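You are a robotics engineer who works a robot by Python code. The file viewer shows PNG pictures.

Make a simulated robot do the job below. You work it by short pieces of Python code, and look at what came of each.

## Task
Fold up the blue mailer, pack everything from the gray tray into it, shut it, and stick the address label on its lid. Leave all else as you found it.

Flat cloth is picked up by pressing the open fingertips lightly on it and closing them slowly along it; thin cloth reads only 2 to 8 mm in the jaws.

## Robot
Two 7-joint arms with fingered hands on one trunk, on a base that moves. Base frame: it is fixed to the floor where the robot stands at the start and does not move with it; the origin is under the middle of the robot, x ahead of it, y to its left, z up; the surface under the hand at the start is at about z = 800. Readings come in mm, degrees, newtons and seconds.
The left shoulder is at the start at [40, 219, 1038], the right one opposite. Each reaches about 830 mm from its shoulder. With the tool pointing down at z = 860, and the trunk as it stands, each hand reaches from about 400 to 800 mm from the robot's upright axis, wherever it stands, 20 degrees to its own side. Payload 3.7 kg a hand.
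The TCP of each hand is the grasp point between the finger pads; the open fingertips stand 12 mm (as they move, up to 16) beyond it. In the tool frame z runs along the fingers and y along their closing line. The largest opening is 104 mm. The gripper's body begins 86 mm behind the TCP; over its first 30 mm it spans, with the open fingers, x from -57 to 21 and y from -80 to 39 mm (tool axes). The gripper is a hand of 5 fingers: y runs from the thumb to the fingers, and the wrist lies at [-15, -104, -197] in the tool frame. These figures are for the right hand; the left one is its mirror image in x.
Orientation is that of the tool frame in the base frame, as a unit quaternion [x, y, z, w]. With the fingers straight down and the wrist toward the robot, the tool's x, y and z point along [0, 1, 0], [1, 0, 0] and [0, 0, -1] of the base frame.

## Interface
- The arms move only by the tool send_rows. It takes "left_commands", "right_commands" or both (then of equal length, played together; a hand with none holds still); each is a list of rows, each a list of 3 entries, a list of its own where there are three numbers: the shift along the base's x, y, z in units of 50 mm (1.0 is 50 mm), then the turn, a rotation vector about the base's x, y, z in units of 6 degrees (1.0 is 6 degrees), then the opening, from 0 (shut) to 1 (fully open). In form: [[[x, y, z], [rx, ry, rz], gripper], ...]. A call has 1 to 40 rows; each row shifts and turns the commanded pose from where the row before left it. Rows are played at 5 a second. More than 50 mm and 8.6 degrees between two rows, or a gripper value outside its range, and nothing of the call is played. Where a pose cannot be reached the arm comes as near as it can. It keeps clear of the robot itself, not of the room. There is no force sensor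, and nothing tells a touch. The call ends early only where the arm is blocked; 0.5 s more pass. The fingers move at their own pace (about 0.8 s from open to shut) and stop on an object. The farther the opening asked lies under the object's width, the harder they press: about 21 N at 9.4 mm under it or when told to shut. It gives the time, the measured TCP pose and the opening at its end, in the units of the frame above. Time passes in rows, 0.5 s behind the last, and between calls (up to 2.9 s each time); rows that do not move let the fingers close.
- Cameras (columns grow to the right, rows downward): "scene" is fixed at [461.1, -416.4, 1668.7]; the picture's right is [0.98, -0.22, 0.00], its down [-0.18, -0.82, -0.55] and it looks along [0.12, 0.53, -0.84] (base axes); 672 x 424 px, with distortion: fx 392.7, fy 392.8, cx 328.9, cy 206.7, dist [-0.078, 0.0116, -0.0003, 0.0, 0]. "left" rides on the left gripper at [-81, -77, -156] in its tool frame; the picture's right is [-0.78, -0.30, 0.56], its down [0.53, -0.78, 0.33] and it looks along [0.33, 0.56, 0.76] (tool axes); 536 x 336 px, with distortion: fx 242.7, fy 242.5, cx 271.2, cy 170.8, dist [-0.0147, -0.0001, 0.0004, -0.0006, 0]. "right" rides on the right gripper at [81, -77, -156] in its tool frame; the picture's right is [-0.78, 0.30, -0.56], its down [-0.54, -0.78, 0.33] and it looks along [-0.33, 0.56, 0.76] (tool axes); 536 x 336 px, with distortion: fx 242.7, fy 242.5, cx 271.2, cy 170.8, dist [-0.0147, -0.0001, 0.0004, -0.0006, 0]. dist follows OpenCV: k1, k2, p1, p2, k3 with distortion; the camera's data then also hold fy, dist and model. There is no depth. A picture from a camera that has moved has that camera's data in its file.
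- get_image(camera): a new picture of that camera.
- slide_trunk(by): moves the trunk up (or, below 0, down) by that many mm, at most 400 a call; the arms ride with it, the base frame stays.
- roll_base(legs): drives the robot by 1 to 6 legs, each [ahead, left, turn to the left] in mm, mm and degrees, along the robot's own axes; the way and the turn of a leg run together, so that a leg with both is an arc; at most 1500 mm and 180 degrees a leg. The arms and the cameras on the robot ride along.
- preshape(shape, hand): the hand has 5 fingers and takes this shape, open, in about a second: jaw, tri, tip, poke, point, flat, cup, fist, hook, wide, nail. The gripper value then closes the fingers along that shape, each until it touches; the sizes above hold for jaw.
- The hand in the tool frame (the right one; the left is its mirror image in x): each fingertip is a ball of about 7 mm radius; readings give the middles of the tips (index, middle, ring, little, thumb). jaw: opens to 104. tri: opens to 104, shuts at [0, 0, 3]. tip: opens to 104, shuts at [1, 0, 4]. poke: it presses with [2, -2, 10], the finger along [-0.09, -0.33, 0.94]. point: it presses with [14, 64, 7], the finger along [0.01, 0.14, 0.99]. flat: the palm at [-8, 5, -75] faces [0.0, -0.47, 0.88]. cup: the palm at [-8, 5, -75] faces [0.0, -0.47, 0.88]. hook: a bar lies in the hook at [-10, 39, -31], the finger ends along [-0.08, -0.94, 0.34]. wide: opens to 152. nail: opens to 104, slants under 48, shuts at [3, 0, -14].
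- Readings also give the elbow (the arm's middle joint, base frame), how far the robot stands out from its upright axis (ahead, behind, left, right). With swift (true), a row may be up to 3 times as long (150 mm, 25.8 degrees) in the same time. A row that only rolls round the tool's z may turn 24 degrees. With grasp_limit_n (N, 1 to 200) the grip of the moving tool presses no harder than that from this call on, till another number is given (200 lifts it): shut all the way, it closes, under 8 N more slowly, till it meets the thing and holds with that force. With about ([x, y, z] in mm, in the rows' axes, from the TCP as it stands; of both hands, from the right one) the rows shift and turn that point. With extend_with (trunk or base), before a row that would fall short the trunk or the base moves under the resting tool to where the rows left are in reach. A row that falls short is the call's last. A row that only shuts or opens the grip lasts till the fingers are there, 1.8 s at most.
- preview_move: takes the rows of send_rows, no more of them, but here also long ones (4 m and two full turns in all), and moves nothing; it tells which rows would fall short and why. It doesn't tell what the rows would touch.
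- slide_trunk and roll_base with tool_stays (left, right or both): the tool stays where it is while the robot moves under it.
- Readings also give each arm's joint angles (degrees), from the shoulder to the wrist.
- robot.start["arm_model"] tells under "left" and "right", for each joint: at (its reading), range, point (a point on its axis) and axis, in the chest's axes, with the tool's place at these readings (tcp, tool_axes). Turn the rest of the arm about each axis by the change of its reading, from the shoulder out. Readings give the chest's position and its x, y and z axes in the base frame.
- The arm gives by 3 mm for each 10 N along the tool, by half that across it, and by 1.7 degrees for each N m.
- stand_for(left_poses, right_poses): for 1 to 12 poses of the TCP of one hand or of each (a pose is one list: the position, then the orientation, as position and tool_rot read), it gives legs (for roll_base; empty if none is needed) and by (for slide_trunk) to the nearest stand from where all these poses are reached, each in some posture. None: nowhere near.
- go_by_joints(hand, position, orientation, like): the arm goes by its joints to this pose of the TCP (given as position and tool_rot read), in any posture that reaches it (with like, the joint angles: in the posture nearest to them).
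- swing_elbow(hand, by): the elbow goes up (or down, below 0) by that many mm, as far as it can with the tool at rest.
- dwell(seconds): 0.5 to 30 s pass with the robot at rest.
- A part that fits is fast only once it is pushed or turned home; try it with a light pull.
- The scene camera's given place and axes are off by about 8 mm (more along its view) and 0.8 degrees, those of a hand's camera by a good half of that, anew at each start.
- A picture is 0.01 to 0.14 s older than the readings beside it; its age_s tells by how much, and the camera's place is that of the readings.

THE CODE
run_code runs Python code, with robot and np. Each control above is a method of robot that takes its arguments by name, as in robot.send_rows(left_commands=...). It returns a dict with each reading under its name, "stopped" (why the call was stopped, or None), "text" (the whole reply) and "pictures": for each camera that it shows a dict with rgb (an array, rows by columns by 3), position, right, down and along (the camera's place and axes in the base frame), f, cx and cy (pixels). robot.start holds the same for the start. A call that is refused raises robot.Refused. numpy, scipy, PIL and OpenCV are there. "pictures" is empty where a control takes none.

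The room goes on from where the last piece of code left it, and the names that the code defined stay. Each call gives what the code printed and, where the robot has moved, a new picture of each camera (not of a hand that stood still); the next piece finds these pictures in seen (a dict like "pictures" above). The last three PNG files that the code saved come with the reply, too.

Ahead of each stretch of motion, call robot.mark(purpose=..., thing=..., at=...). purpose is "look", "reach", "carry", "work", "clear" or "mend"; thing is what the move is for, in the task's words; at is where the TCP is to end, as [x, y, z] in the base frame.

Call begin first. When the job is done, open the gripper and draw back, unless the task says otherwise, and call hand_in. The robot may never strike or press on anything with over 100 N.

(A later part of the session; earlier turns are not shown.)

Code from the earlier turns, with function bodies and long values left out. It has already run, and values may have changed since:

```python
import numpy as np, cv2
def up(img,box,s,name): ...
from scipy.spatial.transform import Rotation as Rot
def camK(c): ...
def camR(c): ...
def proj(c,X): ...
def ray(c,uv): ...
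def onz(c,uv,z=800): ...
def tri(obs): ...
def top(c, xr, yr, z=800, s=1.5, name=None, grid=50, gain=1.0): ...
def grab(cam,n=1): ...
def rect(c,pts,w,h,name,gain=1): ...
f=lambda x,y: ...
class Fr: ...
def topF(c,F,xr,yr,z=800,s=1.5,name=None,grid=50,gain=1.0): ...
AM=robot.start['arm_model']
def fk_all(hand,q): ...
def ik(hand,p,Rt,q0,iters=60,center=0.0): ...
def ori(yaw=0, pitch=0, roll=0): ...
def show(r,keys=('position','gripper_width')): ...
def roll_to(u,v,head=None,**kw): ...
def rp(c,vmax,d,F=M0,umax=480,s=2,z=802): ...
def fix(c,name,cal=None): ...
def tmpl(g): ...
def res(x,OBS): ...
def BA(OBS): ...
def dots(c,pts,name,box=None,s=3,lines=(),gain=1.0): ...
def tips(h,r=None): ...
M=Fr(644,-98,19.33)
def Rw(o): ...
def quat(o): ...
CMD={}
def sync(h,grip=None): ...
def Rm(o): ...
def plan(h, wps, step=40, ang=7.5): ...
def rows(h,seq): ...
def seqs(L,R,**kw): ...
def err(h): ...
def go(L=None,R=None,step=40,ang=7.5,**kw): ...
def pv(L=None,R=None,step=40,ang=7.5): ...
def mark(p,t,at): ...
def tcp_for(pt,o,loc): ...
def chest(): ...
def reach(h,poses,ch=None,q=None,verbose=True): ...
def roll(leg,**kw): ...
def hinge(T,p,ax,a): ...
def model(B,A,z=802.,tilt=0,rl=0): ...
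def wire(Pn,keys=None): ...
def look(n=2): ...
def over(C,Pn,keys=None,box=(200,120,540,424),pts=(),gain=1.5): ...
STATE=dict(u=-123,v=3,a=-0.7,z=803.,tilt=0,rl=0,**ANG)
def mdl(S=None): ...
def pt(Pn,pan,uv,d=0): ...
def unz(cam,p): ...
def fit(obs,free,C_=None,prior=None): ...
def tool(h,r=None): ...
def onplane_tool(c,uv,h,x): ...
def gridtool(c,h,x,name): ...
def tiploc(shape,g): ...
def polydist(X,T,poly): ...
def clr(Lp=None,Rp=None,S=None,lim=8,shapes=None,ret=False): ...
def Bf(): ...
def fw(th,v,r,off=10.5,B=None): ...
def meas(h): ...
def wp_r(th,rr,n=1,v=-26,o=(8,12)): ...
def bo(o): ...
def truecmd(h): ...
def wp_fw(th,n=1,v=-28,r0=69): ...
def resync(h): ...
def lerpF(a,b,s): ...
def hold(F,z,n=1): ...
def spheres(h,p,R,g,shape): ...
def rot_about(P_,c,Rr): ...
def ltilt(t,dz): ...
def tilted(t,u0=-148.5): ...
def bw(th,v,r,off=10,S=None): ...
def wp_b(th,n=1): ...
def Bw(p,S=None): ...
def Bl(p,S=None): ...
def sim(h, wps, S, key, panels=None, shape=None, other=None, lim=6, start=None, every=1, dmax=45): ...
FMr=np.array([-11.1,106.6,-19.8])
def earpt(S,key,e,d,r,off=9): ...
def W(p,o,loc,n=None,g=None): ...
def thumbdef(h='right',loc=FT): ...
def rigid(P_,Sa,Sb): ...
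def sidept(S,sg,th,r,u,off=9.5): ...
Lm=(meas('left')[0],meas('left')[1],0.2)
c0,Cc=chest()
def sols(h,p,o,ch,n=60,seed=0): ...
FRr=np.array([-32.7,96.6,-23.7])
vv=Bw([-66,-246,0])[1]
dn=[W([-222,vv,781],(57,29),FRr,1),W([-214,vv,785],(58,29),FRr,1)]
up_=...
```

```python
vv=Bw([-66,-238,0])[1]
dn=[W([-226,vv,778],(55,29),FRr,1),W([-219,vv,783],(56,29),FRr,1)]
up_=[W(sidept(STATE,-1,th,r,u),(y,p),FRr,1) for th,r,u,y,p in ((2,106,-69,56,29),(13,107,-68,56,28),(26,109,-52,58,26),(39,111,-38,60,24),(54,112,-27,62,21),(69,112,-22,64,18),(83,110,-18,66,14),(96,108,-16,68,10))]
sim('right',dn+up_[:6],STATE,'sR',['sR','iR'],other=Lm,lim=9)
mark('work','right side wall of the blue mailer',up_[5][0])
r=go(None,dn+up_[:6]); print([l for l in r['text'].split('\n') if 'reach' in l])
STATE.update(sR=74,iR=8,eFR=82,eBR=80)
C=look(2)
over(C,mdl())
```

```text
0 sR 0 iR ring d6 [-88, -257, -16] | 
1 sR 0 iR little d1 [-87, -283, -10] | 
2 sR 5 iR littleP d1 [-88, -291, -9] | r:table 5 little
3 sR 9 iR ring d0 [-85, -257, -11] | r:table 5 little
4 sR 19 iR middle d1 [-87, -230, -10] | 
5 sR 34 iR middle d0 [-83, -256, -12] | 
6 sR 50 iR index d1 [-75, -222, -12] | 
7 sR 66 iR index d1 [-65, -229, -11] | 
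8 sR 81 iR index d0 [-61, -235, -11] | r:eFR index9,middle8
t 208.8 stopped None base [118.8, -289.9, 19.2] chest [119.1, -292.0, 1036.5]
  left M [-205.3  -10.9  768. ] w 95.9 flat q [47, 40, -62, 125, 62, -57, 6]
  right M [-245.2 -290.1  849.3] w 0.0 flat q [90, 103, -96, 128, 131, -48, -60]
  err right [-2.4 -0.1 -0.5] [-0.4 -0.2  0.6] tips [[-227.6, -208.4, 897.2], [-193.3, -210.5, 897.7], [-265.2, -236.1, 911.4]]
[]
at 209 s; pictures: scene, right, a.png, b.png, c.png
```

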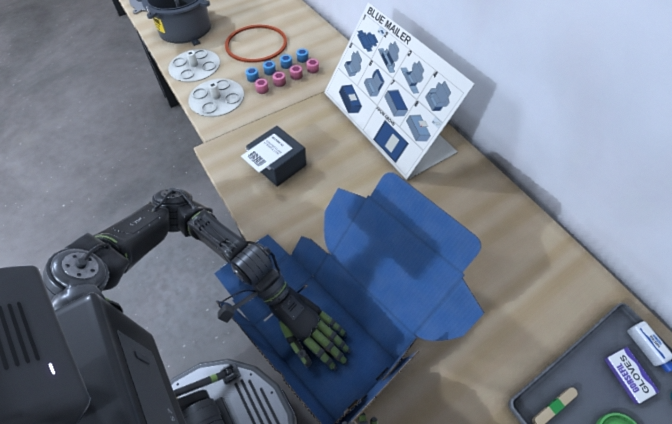

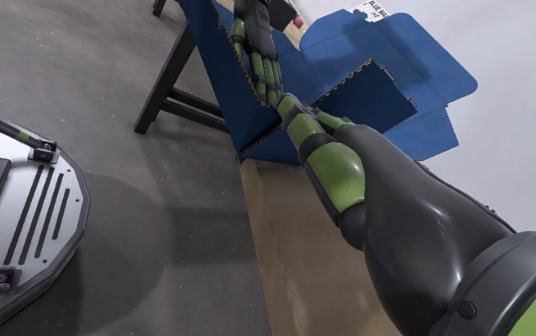

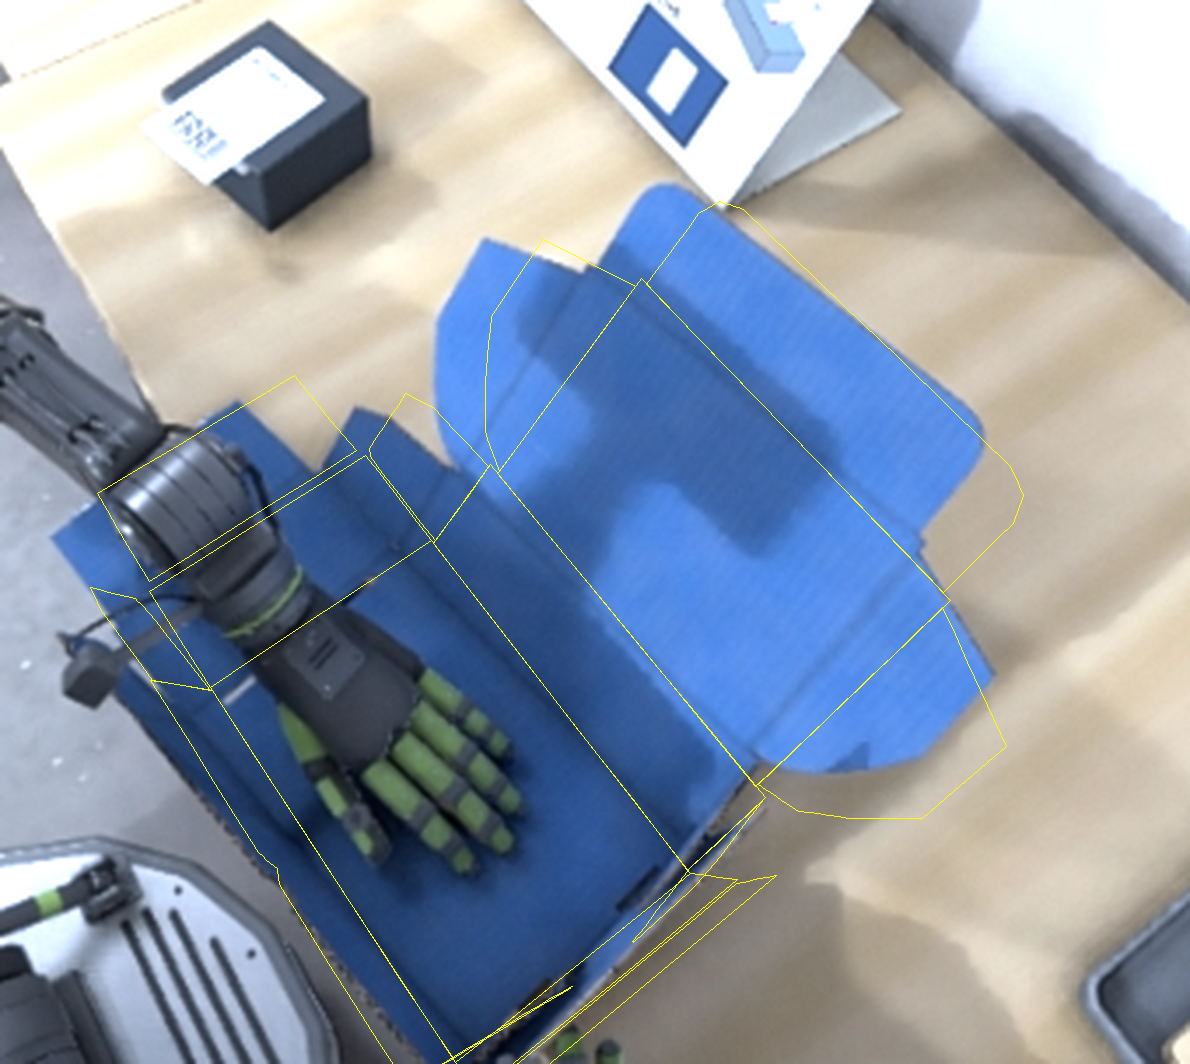

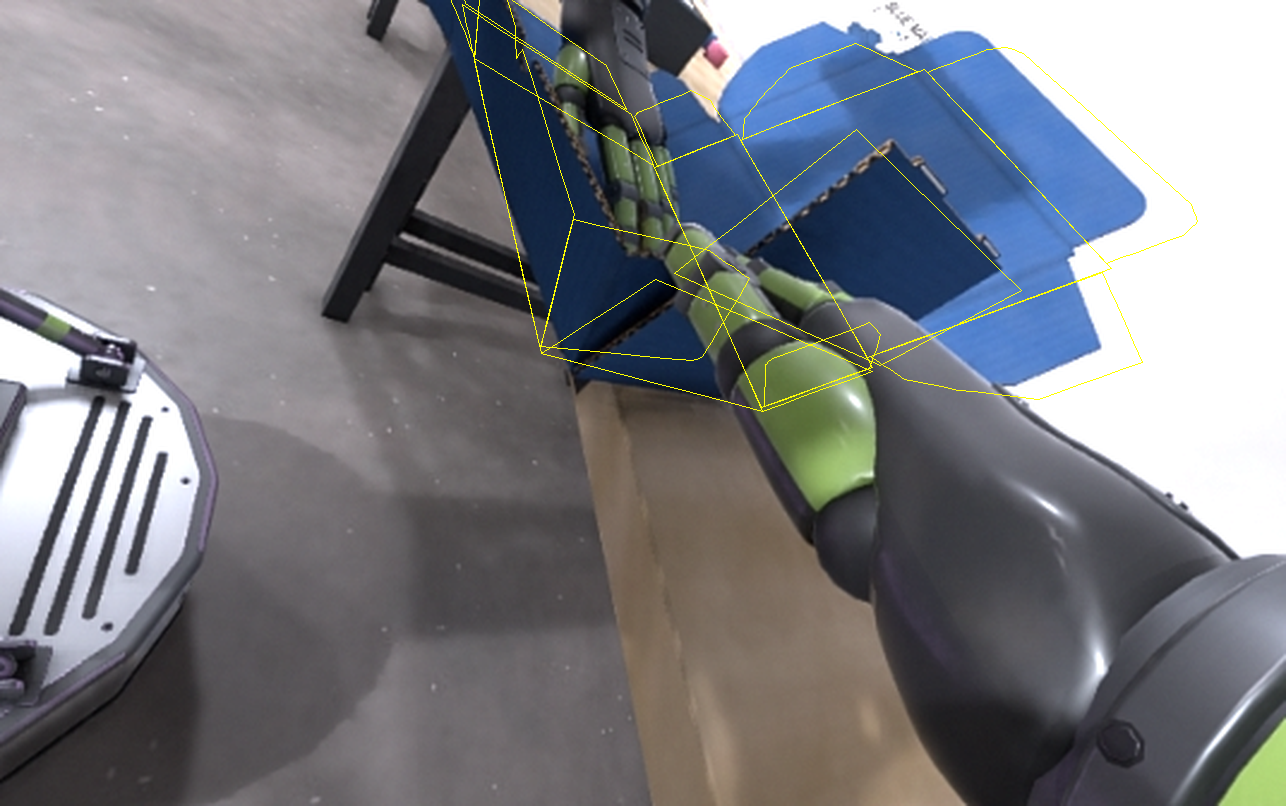

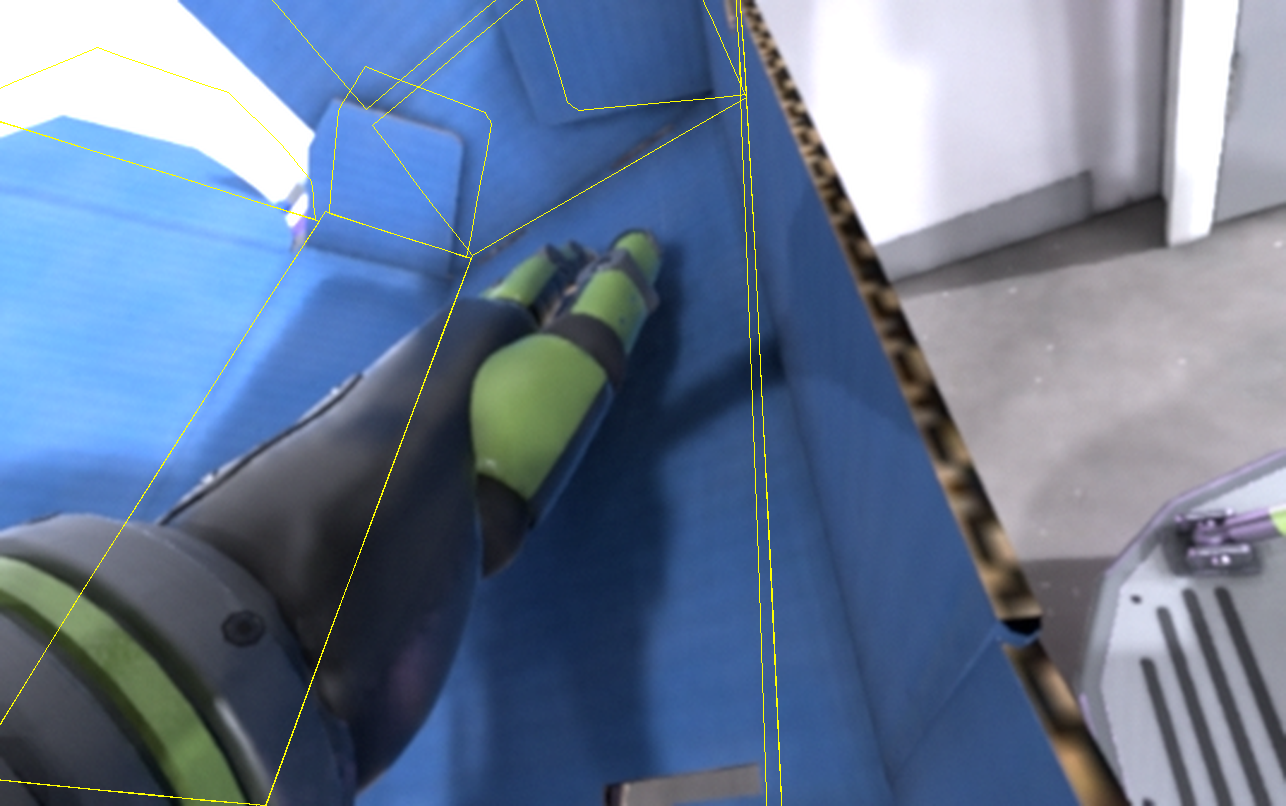

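```python
STATE.update(a=12,u=-170)
fit([('scene','lid',(330,121),(588,267)),('scene','lid',(330,-121),(925,542)),('scene','dR',(300,-189.6),(995,677)),('scene','dL',(300,189.6),(486,238)),('scene','base',(-45.3,125.6),(238,691)),('scene','sL',(85.5,210),(318,472)),('scene','iL',(80,292.7),(239,402)),('scene','iL',(-80,292.7),(52,537)),('scene','eBL',(146,210),(356,407)),('scene','eFL',(-146,210),(57,635)),
('right','iR',(-80,-292.7),(890,143)),('right','iR',(80,-292.7),(1001,263)),('right','sR',(-85.5,-131.5),(575,378)),('right','f',(-163,-129),(625,250)),('right','dR',(300,-189.6),(1100,347)),('right','sR',((-85.5,-131.5),(-85.5,-210)),(670,303)),
('left','eBR',(146,-210),(333,100)),('left','b',(163,-129),(305,248)),('left','f',(-163,129),(1030,622)),('left','base',(-85.5,131.5),(888,785)),('left','eFR',(-92,-210),(545,125))],['u','v','a','b','lid','dR','dL','f','eFL','eFR','sR','iR','eBR'])
over(C,mdl())
print(Bl(M.l(tips('right'))).round(1),Bl(M.l(tips('left'))).round(1))
```

```text
{'u': -170.7, 'v': -47.6, 'a': 11.3, 'b': 52.1, 'lid': 0.4, 'dR': -4.3, 'dL': -2.9, 'f': 68.9, 'eFL': -6.8, 'eFR': 85.6, 'sR': 81.3, 'iR': 2.4, 'eBR': 83.1} res [1.1 0.1 2.7 0.8 3.5 0.8 1.  1.2 0.9 1.  2.2 3.1 2.2 4.5 1.4 0.  1.5 2.1
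 0.5 7.2 0.7]
[[ -87.3 -146.5   94.7]
 [ -54.2 -155.2   95.2]
 [ -44.4 -174.5   96.2]
 [ -40.5 -207.3  104.6]
 [-129.6 -166.2  108.9]] [[-20.6 -46.7   9.3]
 [  4.5 -54.5   4.8]
 [ 24.5 -41.1   7. ]
 [ 42.4 -14.4  11.5]
 [-54.4  -8.   25.1]]
at 209 s; pictures: a.png, b.png, c.png
```

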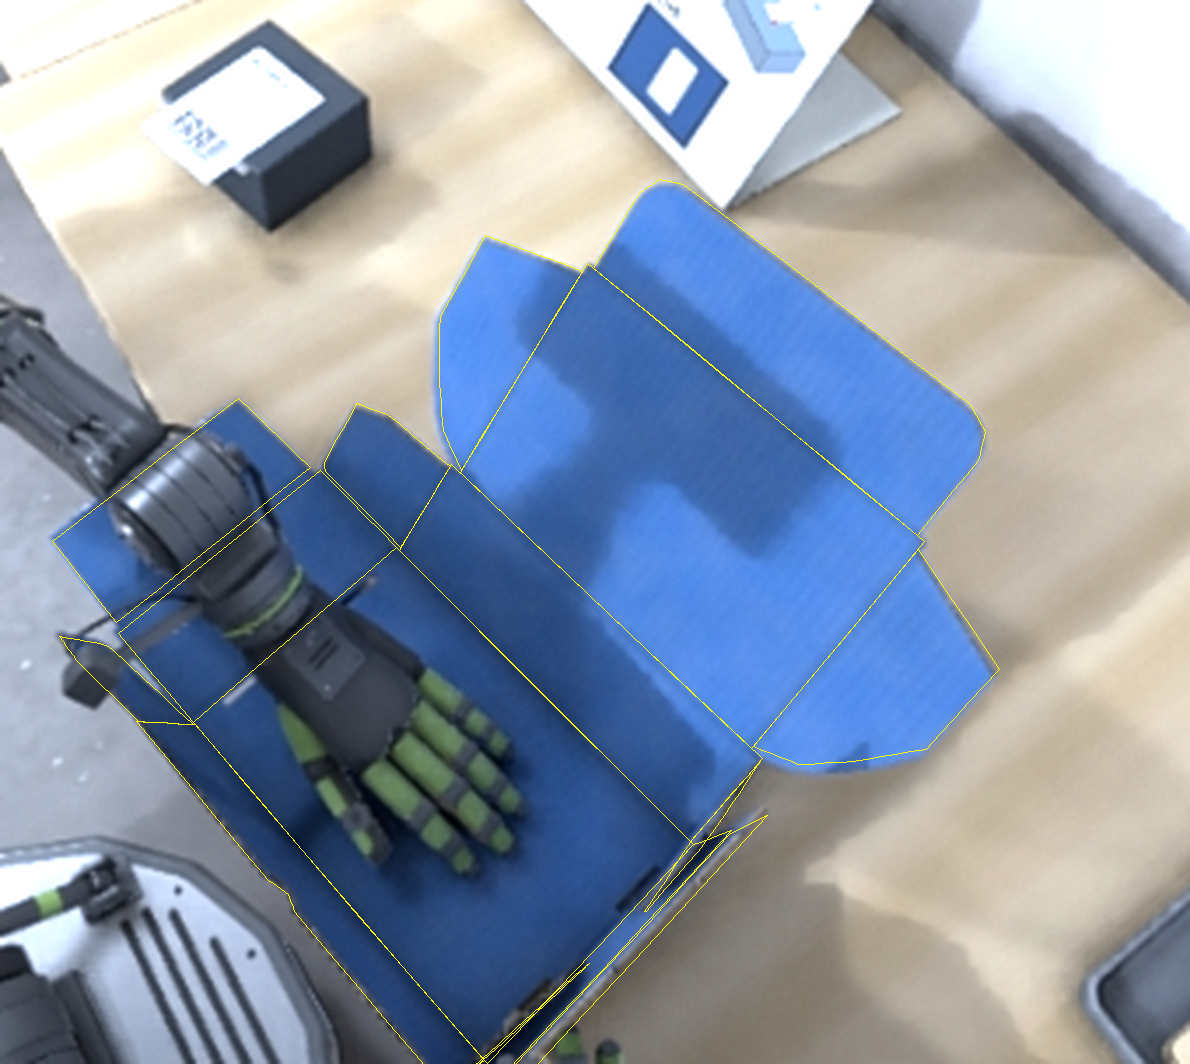

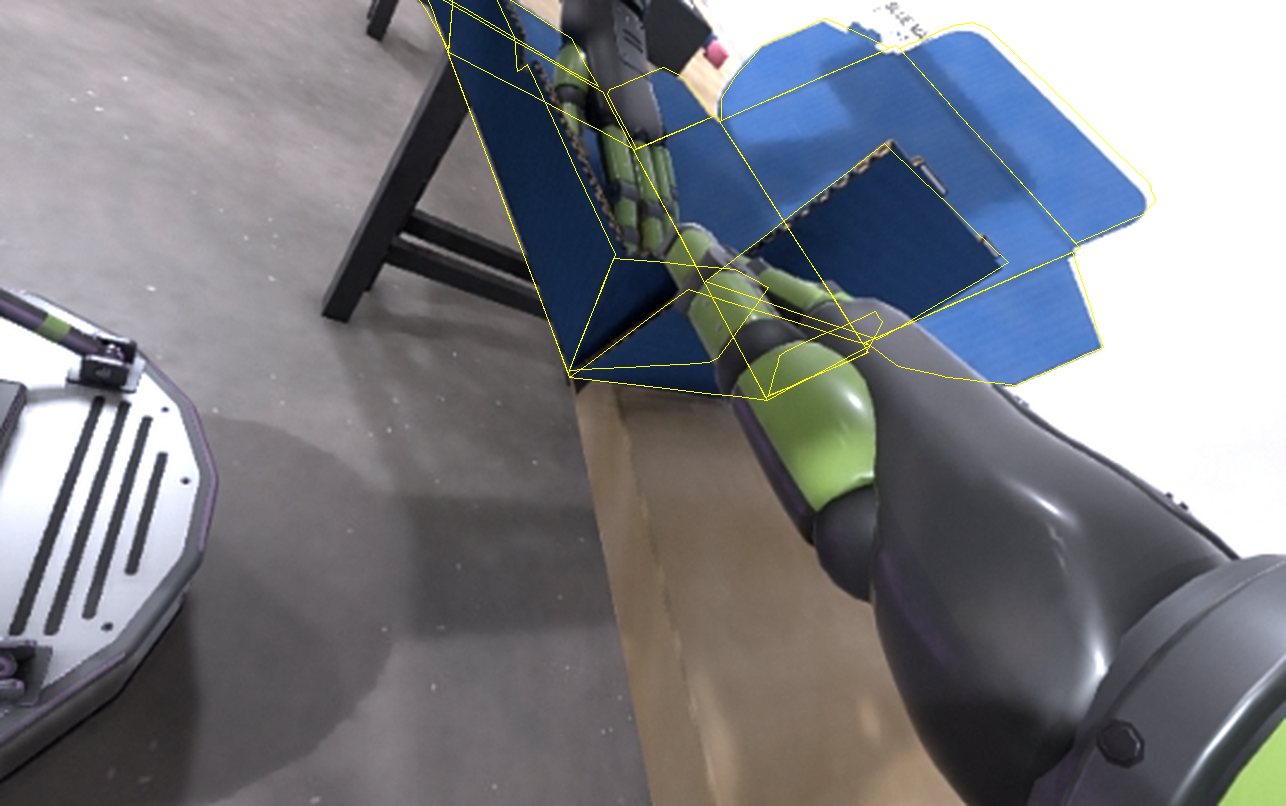

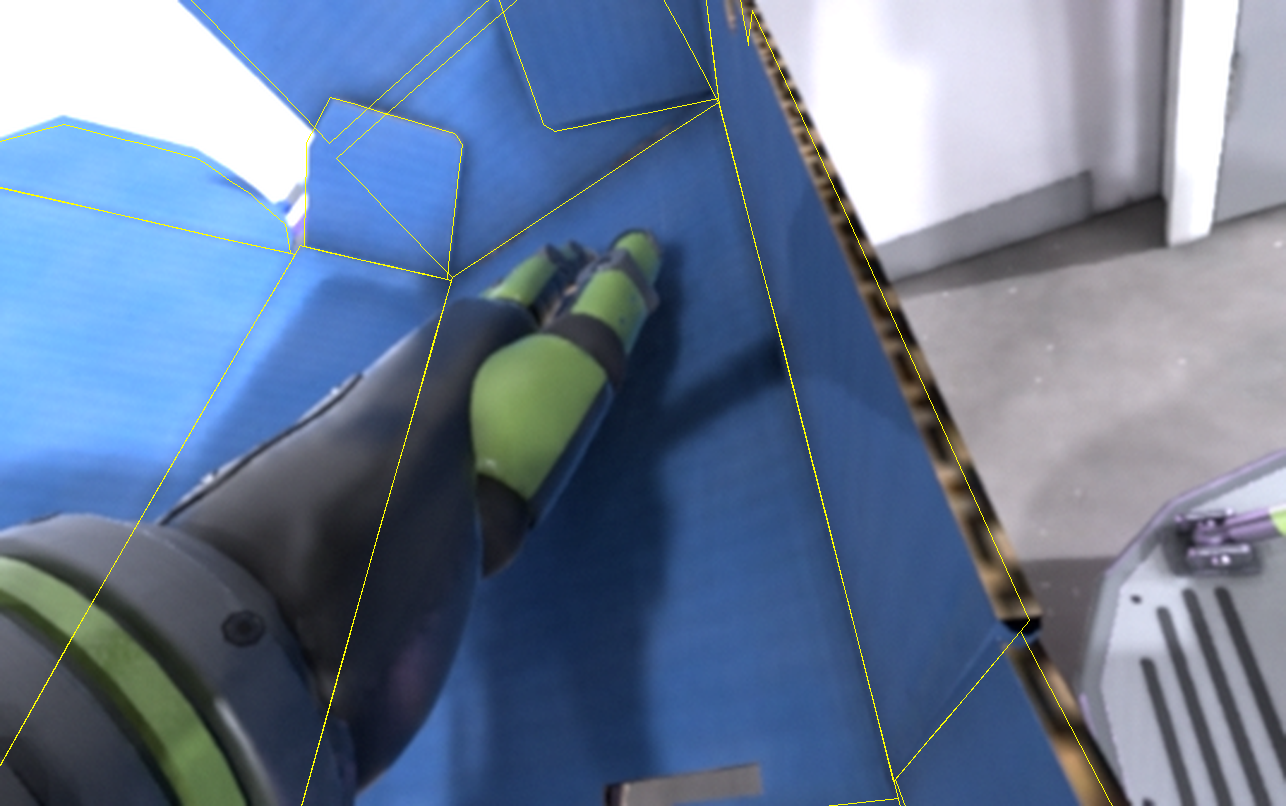

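```python
a=STATE['a']
sh=[W(sidept(STATE,-1,th,r,u),(y,p),FMr,1) for th,r,u,y,p in ((68,100,-52,71,17),(55,102,-30,78,16),(55,102,5,85,15))]
ov=[W(sidept(STATE,-1,th,r,u),(y,p),FMr,1) for th,r,u,y,p in ((70,102,18,90,13),(84,101,18,92,10),(97,100,18,93,7),(108,99,18,93,4))]
sim('right',sh[2:]+ov,dict(STATE,sR=45),'sR',['sR','iR'],other=Lm,lim=9,start=(sh[1][0],sh[1][1],CMD['right'][2]))
pv(None,sh+ov)
mark('work','right side wall of the blue mailer',ov[-1][0])
r=go(None,sh+ov); print([l for l in r['text'].split('\n') if 'reach' in l])
STATE.update(sR=105,iR=6,eFR=115,eBR=110)
C=look(2)
over(C,mdl())
```

```text
0 sR 55 iR middle d1 [5, -232, -11] | 
1 sR 70 iR middle d0 [18, -232, -11] | 
2 sR 85 iR middle d2 [18, -230, -12] | 
3 sR 98 iR middle d1 [18, -229, -12] | 
4 sR 109 iR middle d1 [18, -228, -11] | r:eBR little7
7 every row is in reach
right fingertips at the last pose, as now bent (base frame): [[549.0, -309.0, 899.0], [573.0, -287.0, 896.0], [594.0, -288.0, 898.0], [623.0, -299.0, 912.0], [542.0, -353.0, 922.0]]
t 210.7 stopped None base [118.8, -289.9, 19.2] chest [119.0, -291.7, 1034.5]
  left M [-203.3   -8.4  769.5] w 95.9 flat q [46, 40, -61, 126, 61, -57, 7]
  right M [-136.3 -262.   871.3] w 95.9 flat q [100, 66, -98, 97, 132, -73, -69]
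  err right [ 0.7 -4.7  0.4] [ 0.4 -0.3  0.8] tips [[-156.3, -173.4, 897.2], [-129.2, -161.3, 895.6], [-180.8, -211.2, 922.4]]
[]
at 212 s; pictures: scene, right, left, a.png, b.png, c.png
```

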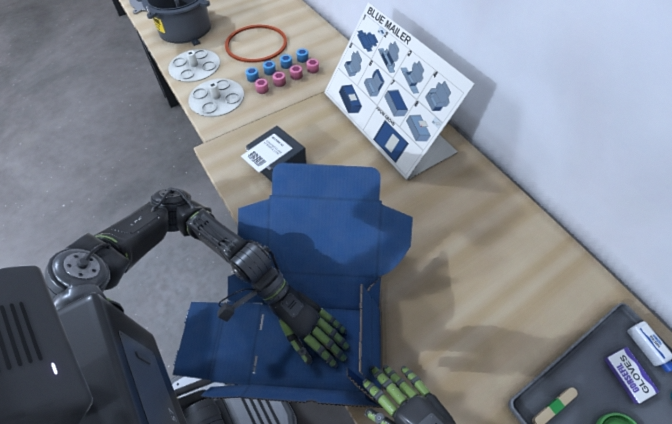

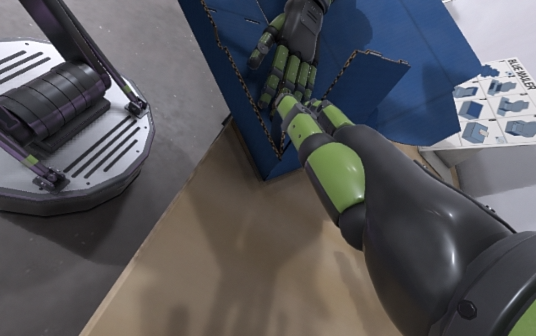

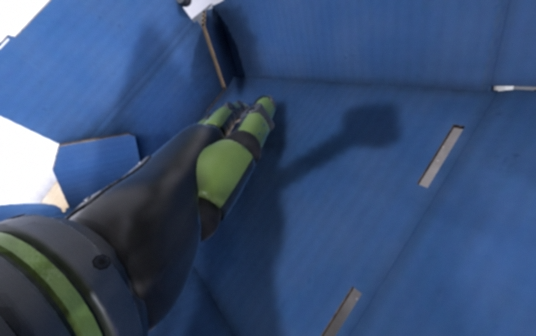

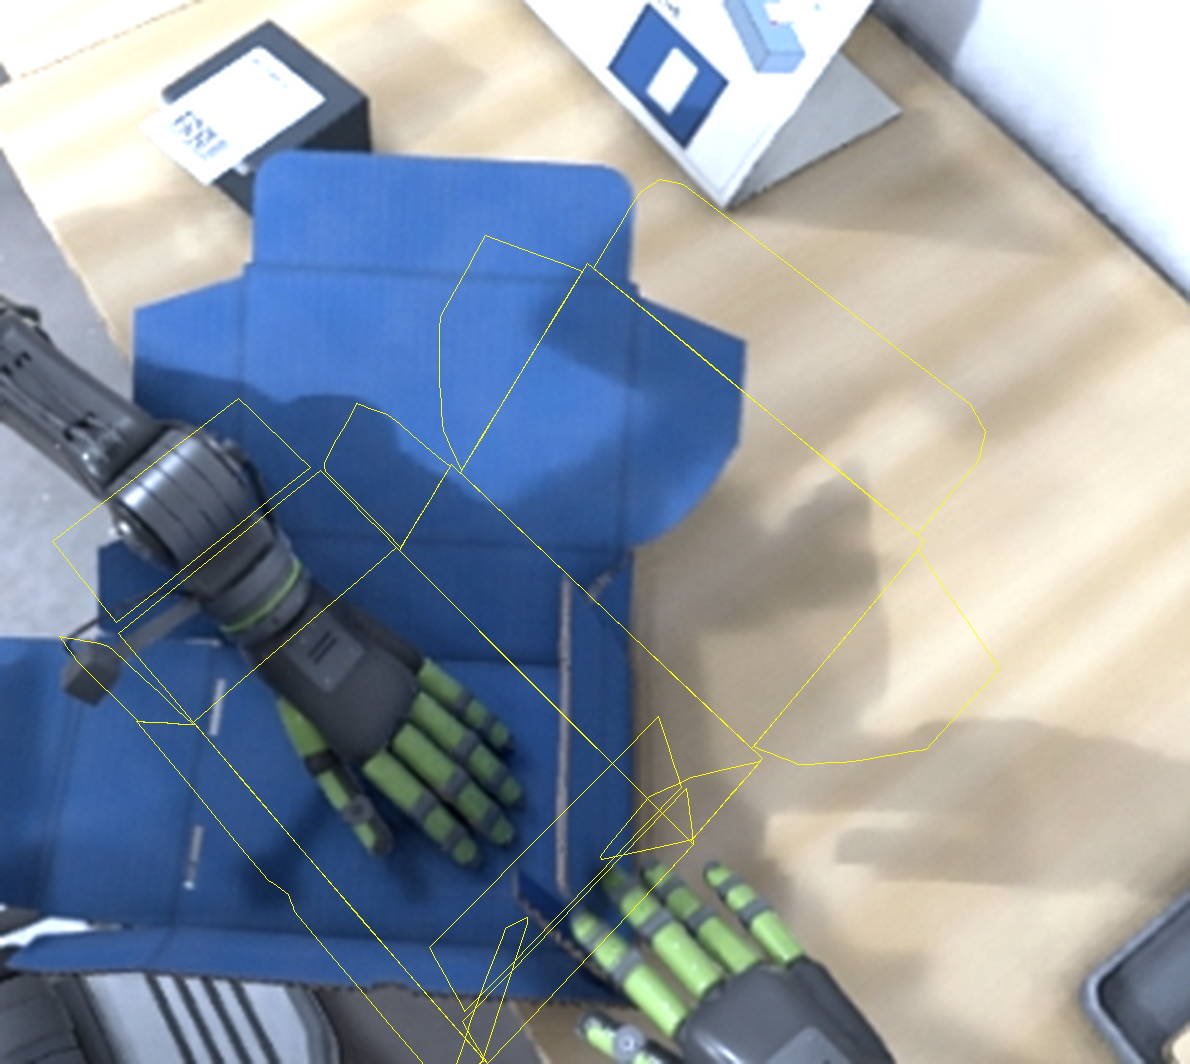

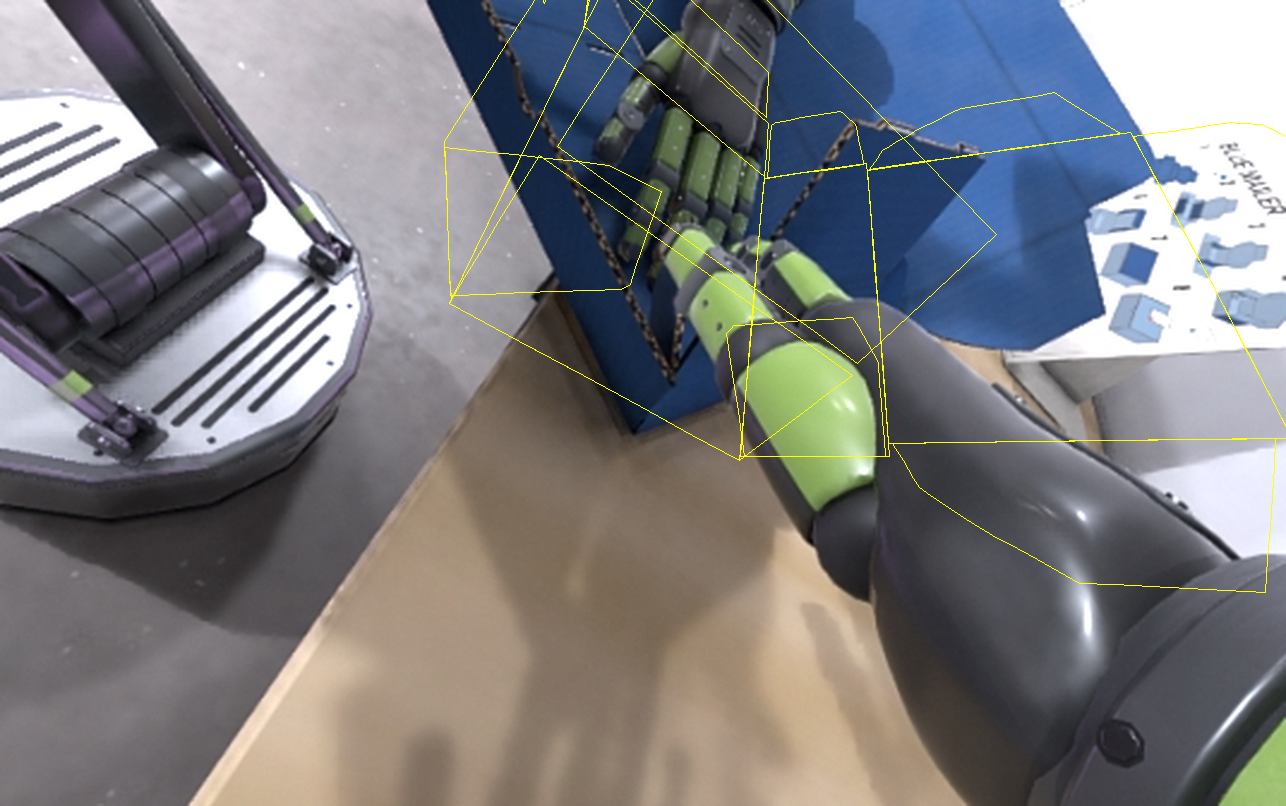

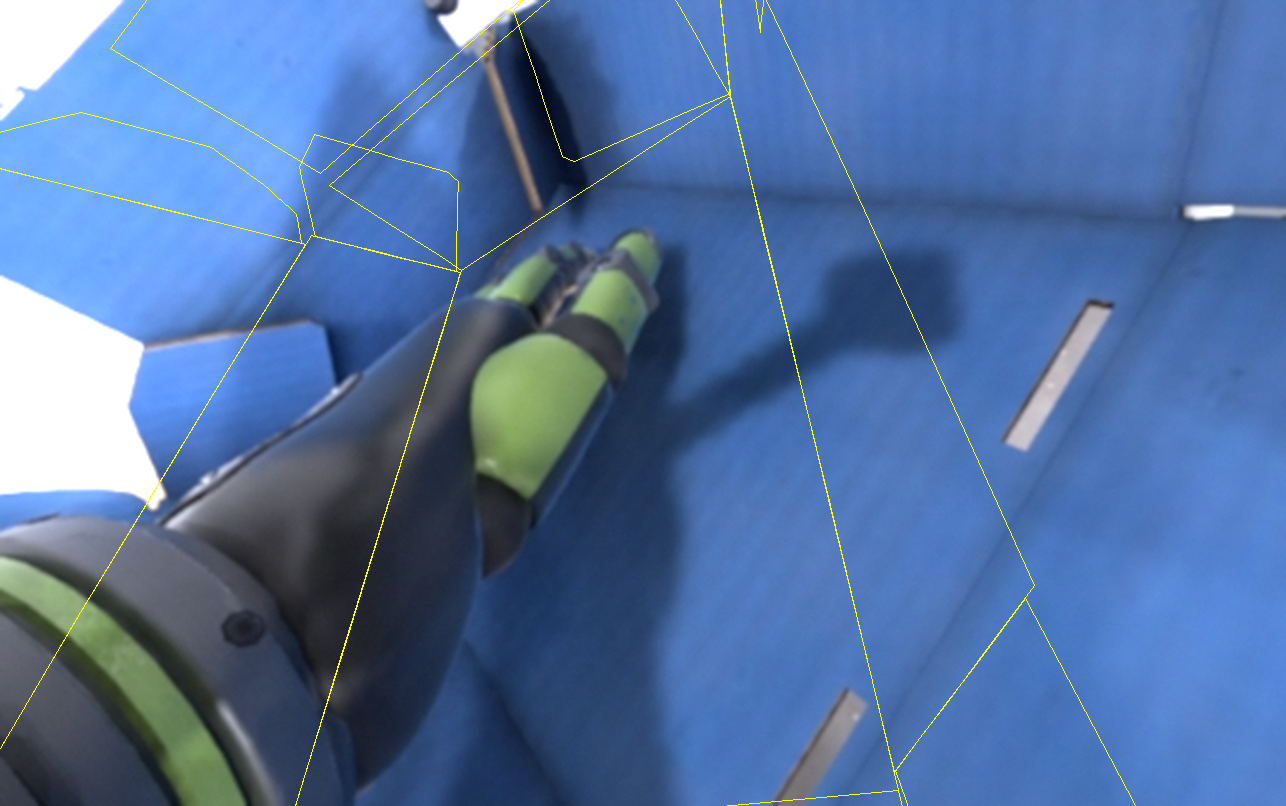

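```python
STATE.update(a=57,u=-195,v=-70,sR=90,eFR=130,eBR=90)
fit([('scene','lid',(330,121),(246,264)),('scene','lid',(330,-121),(637,286)),('scene','dR',(300,-189.6),(745,342)),('scene','dL',(300,189.6),(135,311)),('scene','base',(-45.3,125.6),(194,857)),('scene','base',(45.3,125.6),(218,707)),('scene','eBL',(146,210),(99,549)),('scene','b',(163,-129),(637,549)),('scene','iR',(80,-292.7),(566,579)),('scene','iR',(-80,-292.7),(561,884)),('scene','eFR',(-146,-210),(518,905)),
('right','iR',(-80,-292.7),(850,124)),('right','iR',(80,-292.7),(985,158)),('right','sR',(-85.5,-131.5),(634,433)),('right','f',(-163,-129),(672,381)),('right','dR',(300,-189.6),(1087,208)),
('left','eBR',(146,-210),(143,346)),('left','eBR',(157,-186),(129,406)),('left','base',(-45.3,125.6),(1058,375)),('left','base',(-85.5,131.5),(1185,213)),('left','eFR',(-146,-210),(487,55)),('left','eFR',(-92,-210),(537,208))],['u','v','a','b','lid','dR','dL','f','eFR','sR','iR','eBR','tilt','rl','z'])
over(C,mdl(),box=(130,120,470,424))
print(Bl(M.l(tips('right'))).round(1),Bl(M.l(tips('left'))).round(1)); print(err('left'))
Pn=mdl()
for k in ('base','iL','eFL','tuck'): print(k,Pn[k].round().tolist())
```

```text
{'u': -187.0, 'v': -44.7, 'a': 54.7, 'b': 43.0, 'lid': -4.0, 'dR': -9.5, 'dL': 0.4, 'f': 61.9, 'eFR': 145.1, 'sR': 95.1, 'iR': 26.3, 'eBR': 116.8, 'tilt': -2.0, 'rl': 0.1, 'z': 803.1} res [ 0.9  0.6  2.2  0.4  0.3  0.3  0.5  1.6  1.2  1.3  1.9  0.9  1.6  2.1
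  1.1 45.1  0.7  1.2  3.   0.6  0.7  0.4]
[[ -87.3  -99.4   94.7]
 [ -61.8 -114.6   93.1]
 [ -55.  -132.9   97.3]
 [ -57.3 -164.   110.9]
 [-132.3 -101.2  119.9]] [[-35.9 -35.4  11.5]
 [-19.9 -57.8   5.2]
 [  0.8 -61.    7.9]
 [ 32.3 -54.4  13.5]
 [-34.3  16.1  27. ]]
(array([ 2.8, -0.1, 10.3]), array([-3.4, -1.9,  1.9]))
base [[-129.0, -190.0, 806.0], [-344.0, -39.0, 806.0], [-245.0, 101.0, 800.0], [-30.0, -51.0, 800.0]]
iL [[-411.0, 13.0, 806.0], [-316.0, 147.0, 801.0], [-380.0, 190.0, 801.0], [-472.0, 59.0, 807.0]]
eFL [[-342.0, -41.0, 809.0], [-361.0, -67.0, 874.0], [-409.0, -38.0, 868.0], [-428.0, -22.0, 857.0], [-414.0, -3.0, 808.0], [-409.0, -3.0, 805.0]]
tuck [[68.0, 115.0, 951.0], [-121.0, 249.0, 952.0], [-97.0, 283.0, 983.0], [-85.0, 289.0, 992.0], [-71.0, 285.0, 995.0], [86.0, 174.0, 995.0], [94.0, 162.0, 991.0], [93.0, 149.0, 983.0]]
at 212 s; pictures: a.png, b.png, c.png
```

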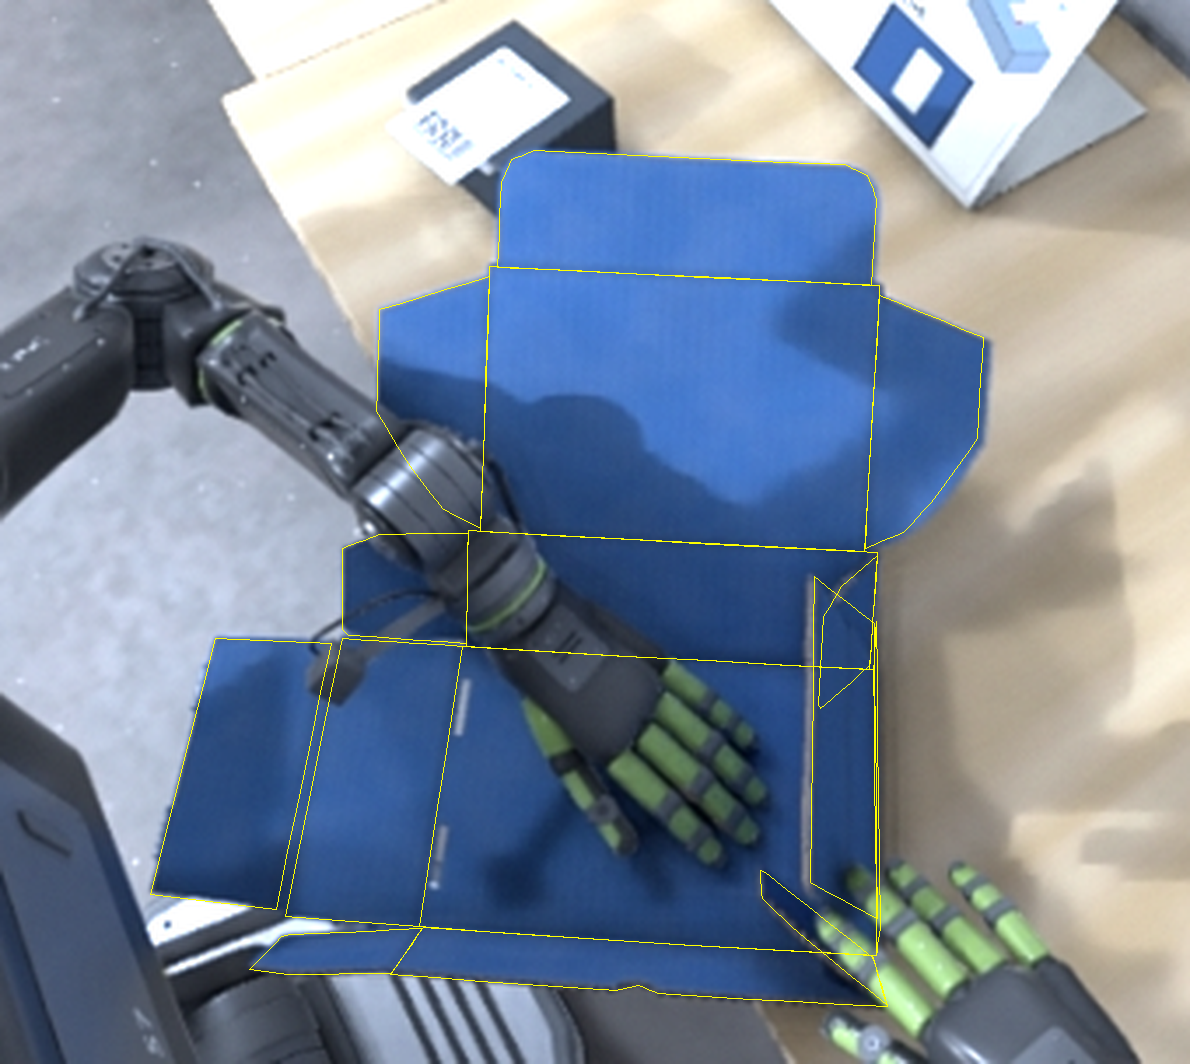

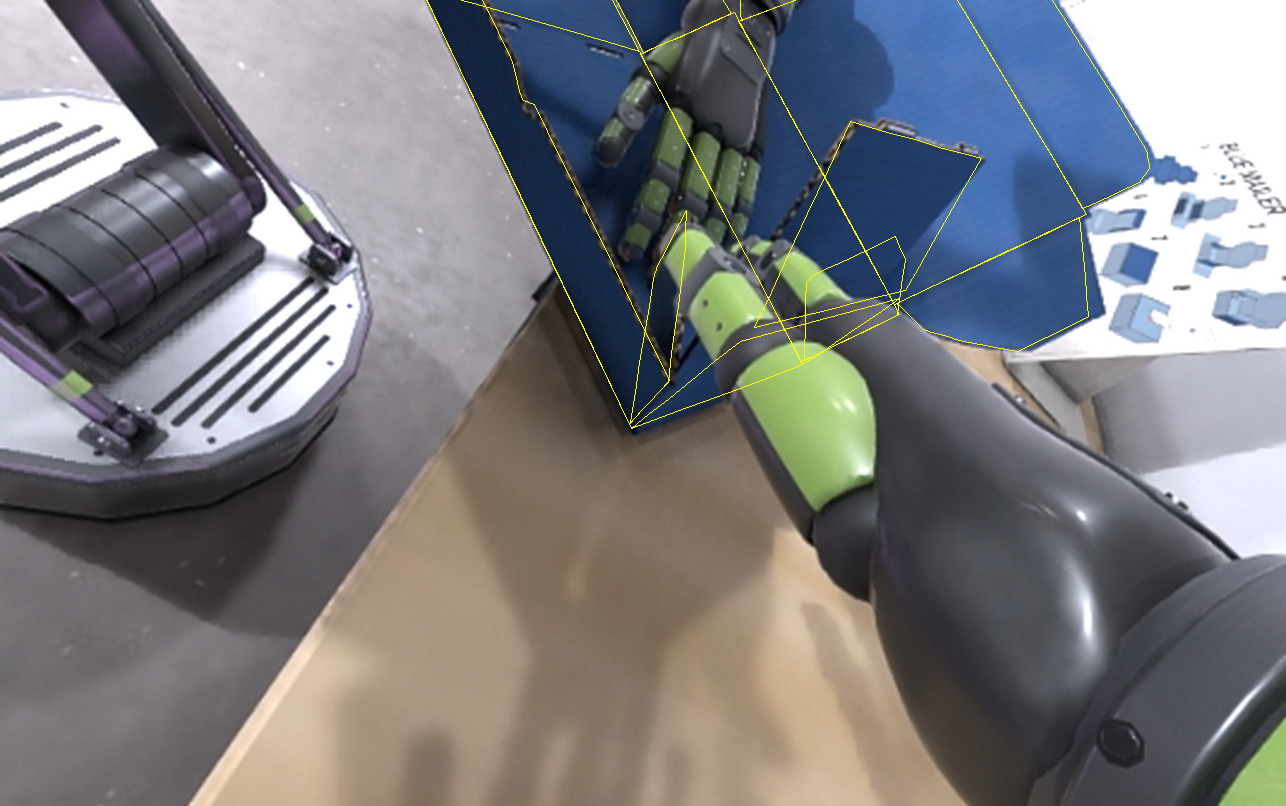

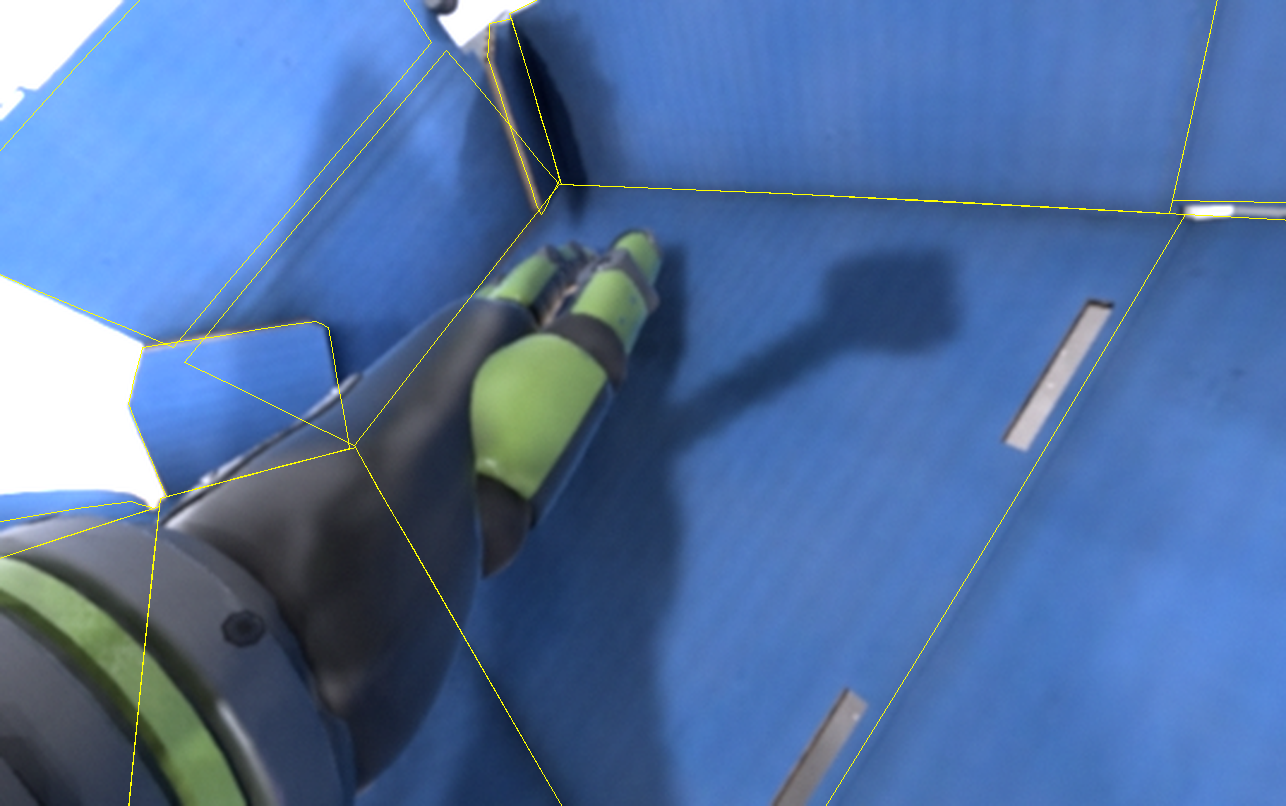

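```python
STATE.update(tilt=0,rl=0,z=802.5)
SA=dict(STATE); piv=M.l(tips('left'))[1].copy(); pivB=Bl(piv); print(piv,pivB)
midB=Bl(CMD['right'][0]+CMD['right'][1]@FMr); print(midB)
L0_=CMD['left'][0].copy()
def Sat(s,a1=8,d=(46,-4)):
    a_=SA['a']+(a1-SA['a'])*s; o=piv[:2]+np.array(d)*s-Rot.from_euler('z',a_,degrees=True).apply(pivB)[:2]
    return dict(SA,u=o[0],v=o[1],a=a_)
ss=np.linspace(0,1,9)[1:]
Lw=[(L0_+np.array([46,-4,0])*s,None,None,1) for s in ss]
Rw_=[W(Bw(midB,Sat(s)),(93-23*s,4+4*s),FMr,1) for s in ss]
print({k:round(Sat(1)[k],1) for k in 'uva'})
for s,l,r_ in list(zip(ss,Lw,Rw_))[1::2]:
    clr((l[0]+[0,0,10],CMD['left'][1],0.2),(r_[0],r_[1],0.2),dict(Sat(s),b=52),lim=3)
pv(Lw,Rw_)
_=reach('right',[(w[0],w[1]) for w in Rw_[1::2]])
```

```text
[-151.29185027  -94.31348846  807.67454727] [-19.8642558  -57.81249959   5.17454727]
[ -55.42219189 -107.26702462   95.59025656]
{'u': np.float64(-93.7), 'v': np.float64(-38.3), 'a': 8.0}
LR 89 middle/middle | l:table -5 middle | l:base index-2,middle-7,ring-7,little1 | r:iR index-3,middle-7
LR 88 middle/middle | l:table -5 middle | l:base index-2,middle-7,ring-7,little1 | r:iR index-3,middle-7,ring2
LR 86 middle/middle | l:table -5 middle | l:base index-2,middle-7,ring-7,little1 | r:iR index-5,middle-8,ring1
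LR 84 middleP/middle | l:table -5 middle | l:base index-2,middle-7,ring-7,little1 | l:f thenar-0,thumb2 | r:iR index-6,middle-8,ring0
8 every row is in reach
left fingertips at the last pose, as now bent (base frame): [[549.0, -239.0, 798.0], [572.0, -234.0, 793.0], [584.0, -213.0, 794.0], [587.0, -180.0, 801.0], [501.0, -223.0, 817.0]]
right fingertips at the last pose, as now bent (base frame): [[544.0, -297.0, 903.0], [570.0, -286.0, 900.0], [589.0, -298.0, 897.0], [612.0, -320.0, 910.0], [516.0, -339.0, 918.0]]
right [-148, -260, 869] (np.float64(87.25), np.float64(5.0)) [85, 70, -80, 103, 125, -72, -59] ok 0 0 elb [-396, -521, 1027] wr [-139, -381, 1056]
right [-159, -258, 867] (np.float64(81.5), np.float64(6.0)) [76, 73, -70, 108, 121, -69, -52] ok 0 0 elb [-415, -528, 1014] wr [-163, -384, 1052]
right [-170, -253, 865] (np.float64(75.75), np.float64(7.0)) [68, 76, -63, 114, 118, -65, -45] ok 0 0 elb [-434, -534, 1009] wr [-187, -381, 1048]
right [-179, -245, 864] (np.float64(70.0), np.float64(8.0)) [63, 79, -58, 119, 114, -59, -37] ok 0 0 elb [-450, -538, 1008] wr [-210, -373, 1044]
at 212 s; pictures: scene
```

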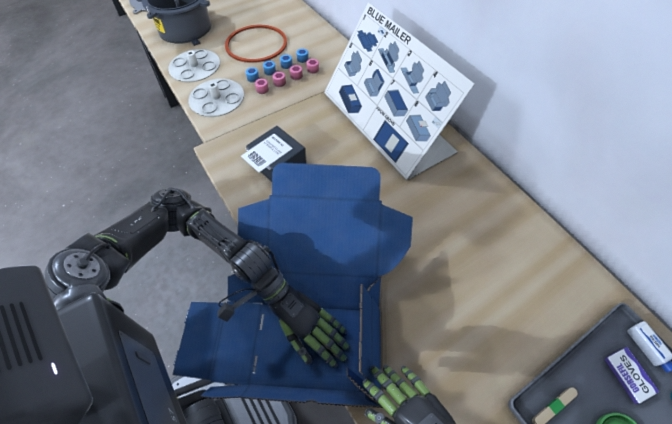

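```python
def Sat(s,a1=8,d=(24,-4)):
    a_=SA['a']+(a1-SA['a'])*s; o=piv[:2]+np.array(d)*s-Rot.from_euler('z',a_,degrees=True).apply(pivB)[:2]
    return dict(SA,u=o[0],v=o[1],a=a_)
Lw=[(L0_+np.array([24,-4,0])*s,None,None,1) for s in ss]
Rw_=[W(Bw(midB,Sat(s)),(93-20*s,4+4*s),FMr,1) for s in ss]
mark('mend','blue mailer',Rw_[-1][0])
go(Lw[:3],Rw_[:3])
STATE.update(Sat(3/8),b=50,lid=0)
C=look(2)
over(C,mdl(),box=(160,120,500,424))
```

```text
t 212.7 stopped None base [118.8, -289.8, 19.2] chest [121.1, -290.5, 1034.3]
  left M [-194.   -11.9  768.6] w 95.9 flat q [47, 40, -61, 124, 63, -56, 5]
  right M [-158.7 -262.6  865.5] w 95.9 flat q [100, 73, -99, 106, 128, -66, -60]
  err left [ 3.1 -2.1  9.4] [-3.7 -1.9  1.5] tips [[-170.1, -97.8, 813.6], [-152.4, -100.9, 807.1], [-211.0, -66.4, 828.9]]
  err right [ 1.3 -2.9 -2.7] [-0.8  0.  -0.2] tips [[-161.2, -170.4, 895.7], [-137.5, -158.3, 897.0], [-195.0, -206.2, 917.1]]
at 213 s; pictures: scene, right, left, a.png, b.png, c.png
```

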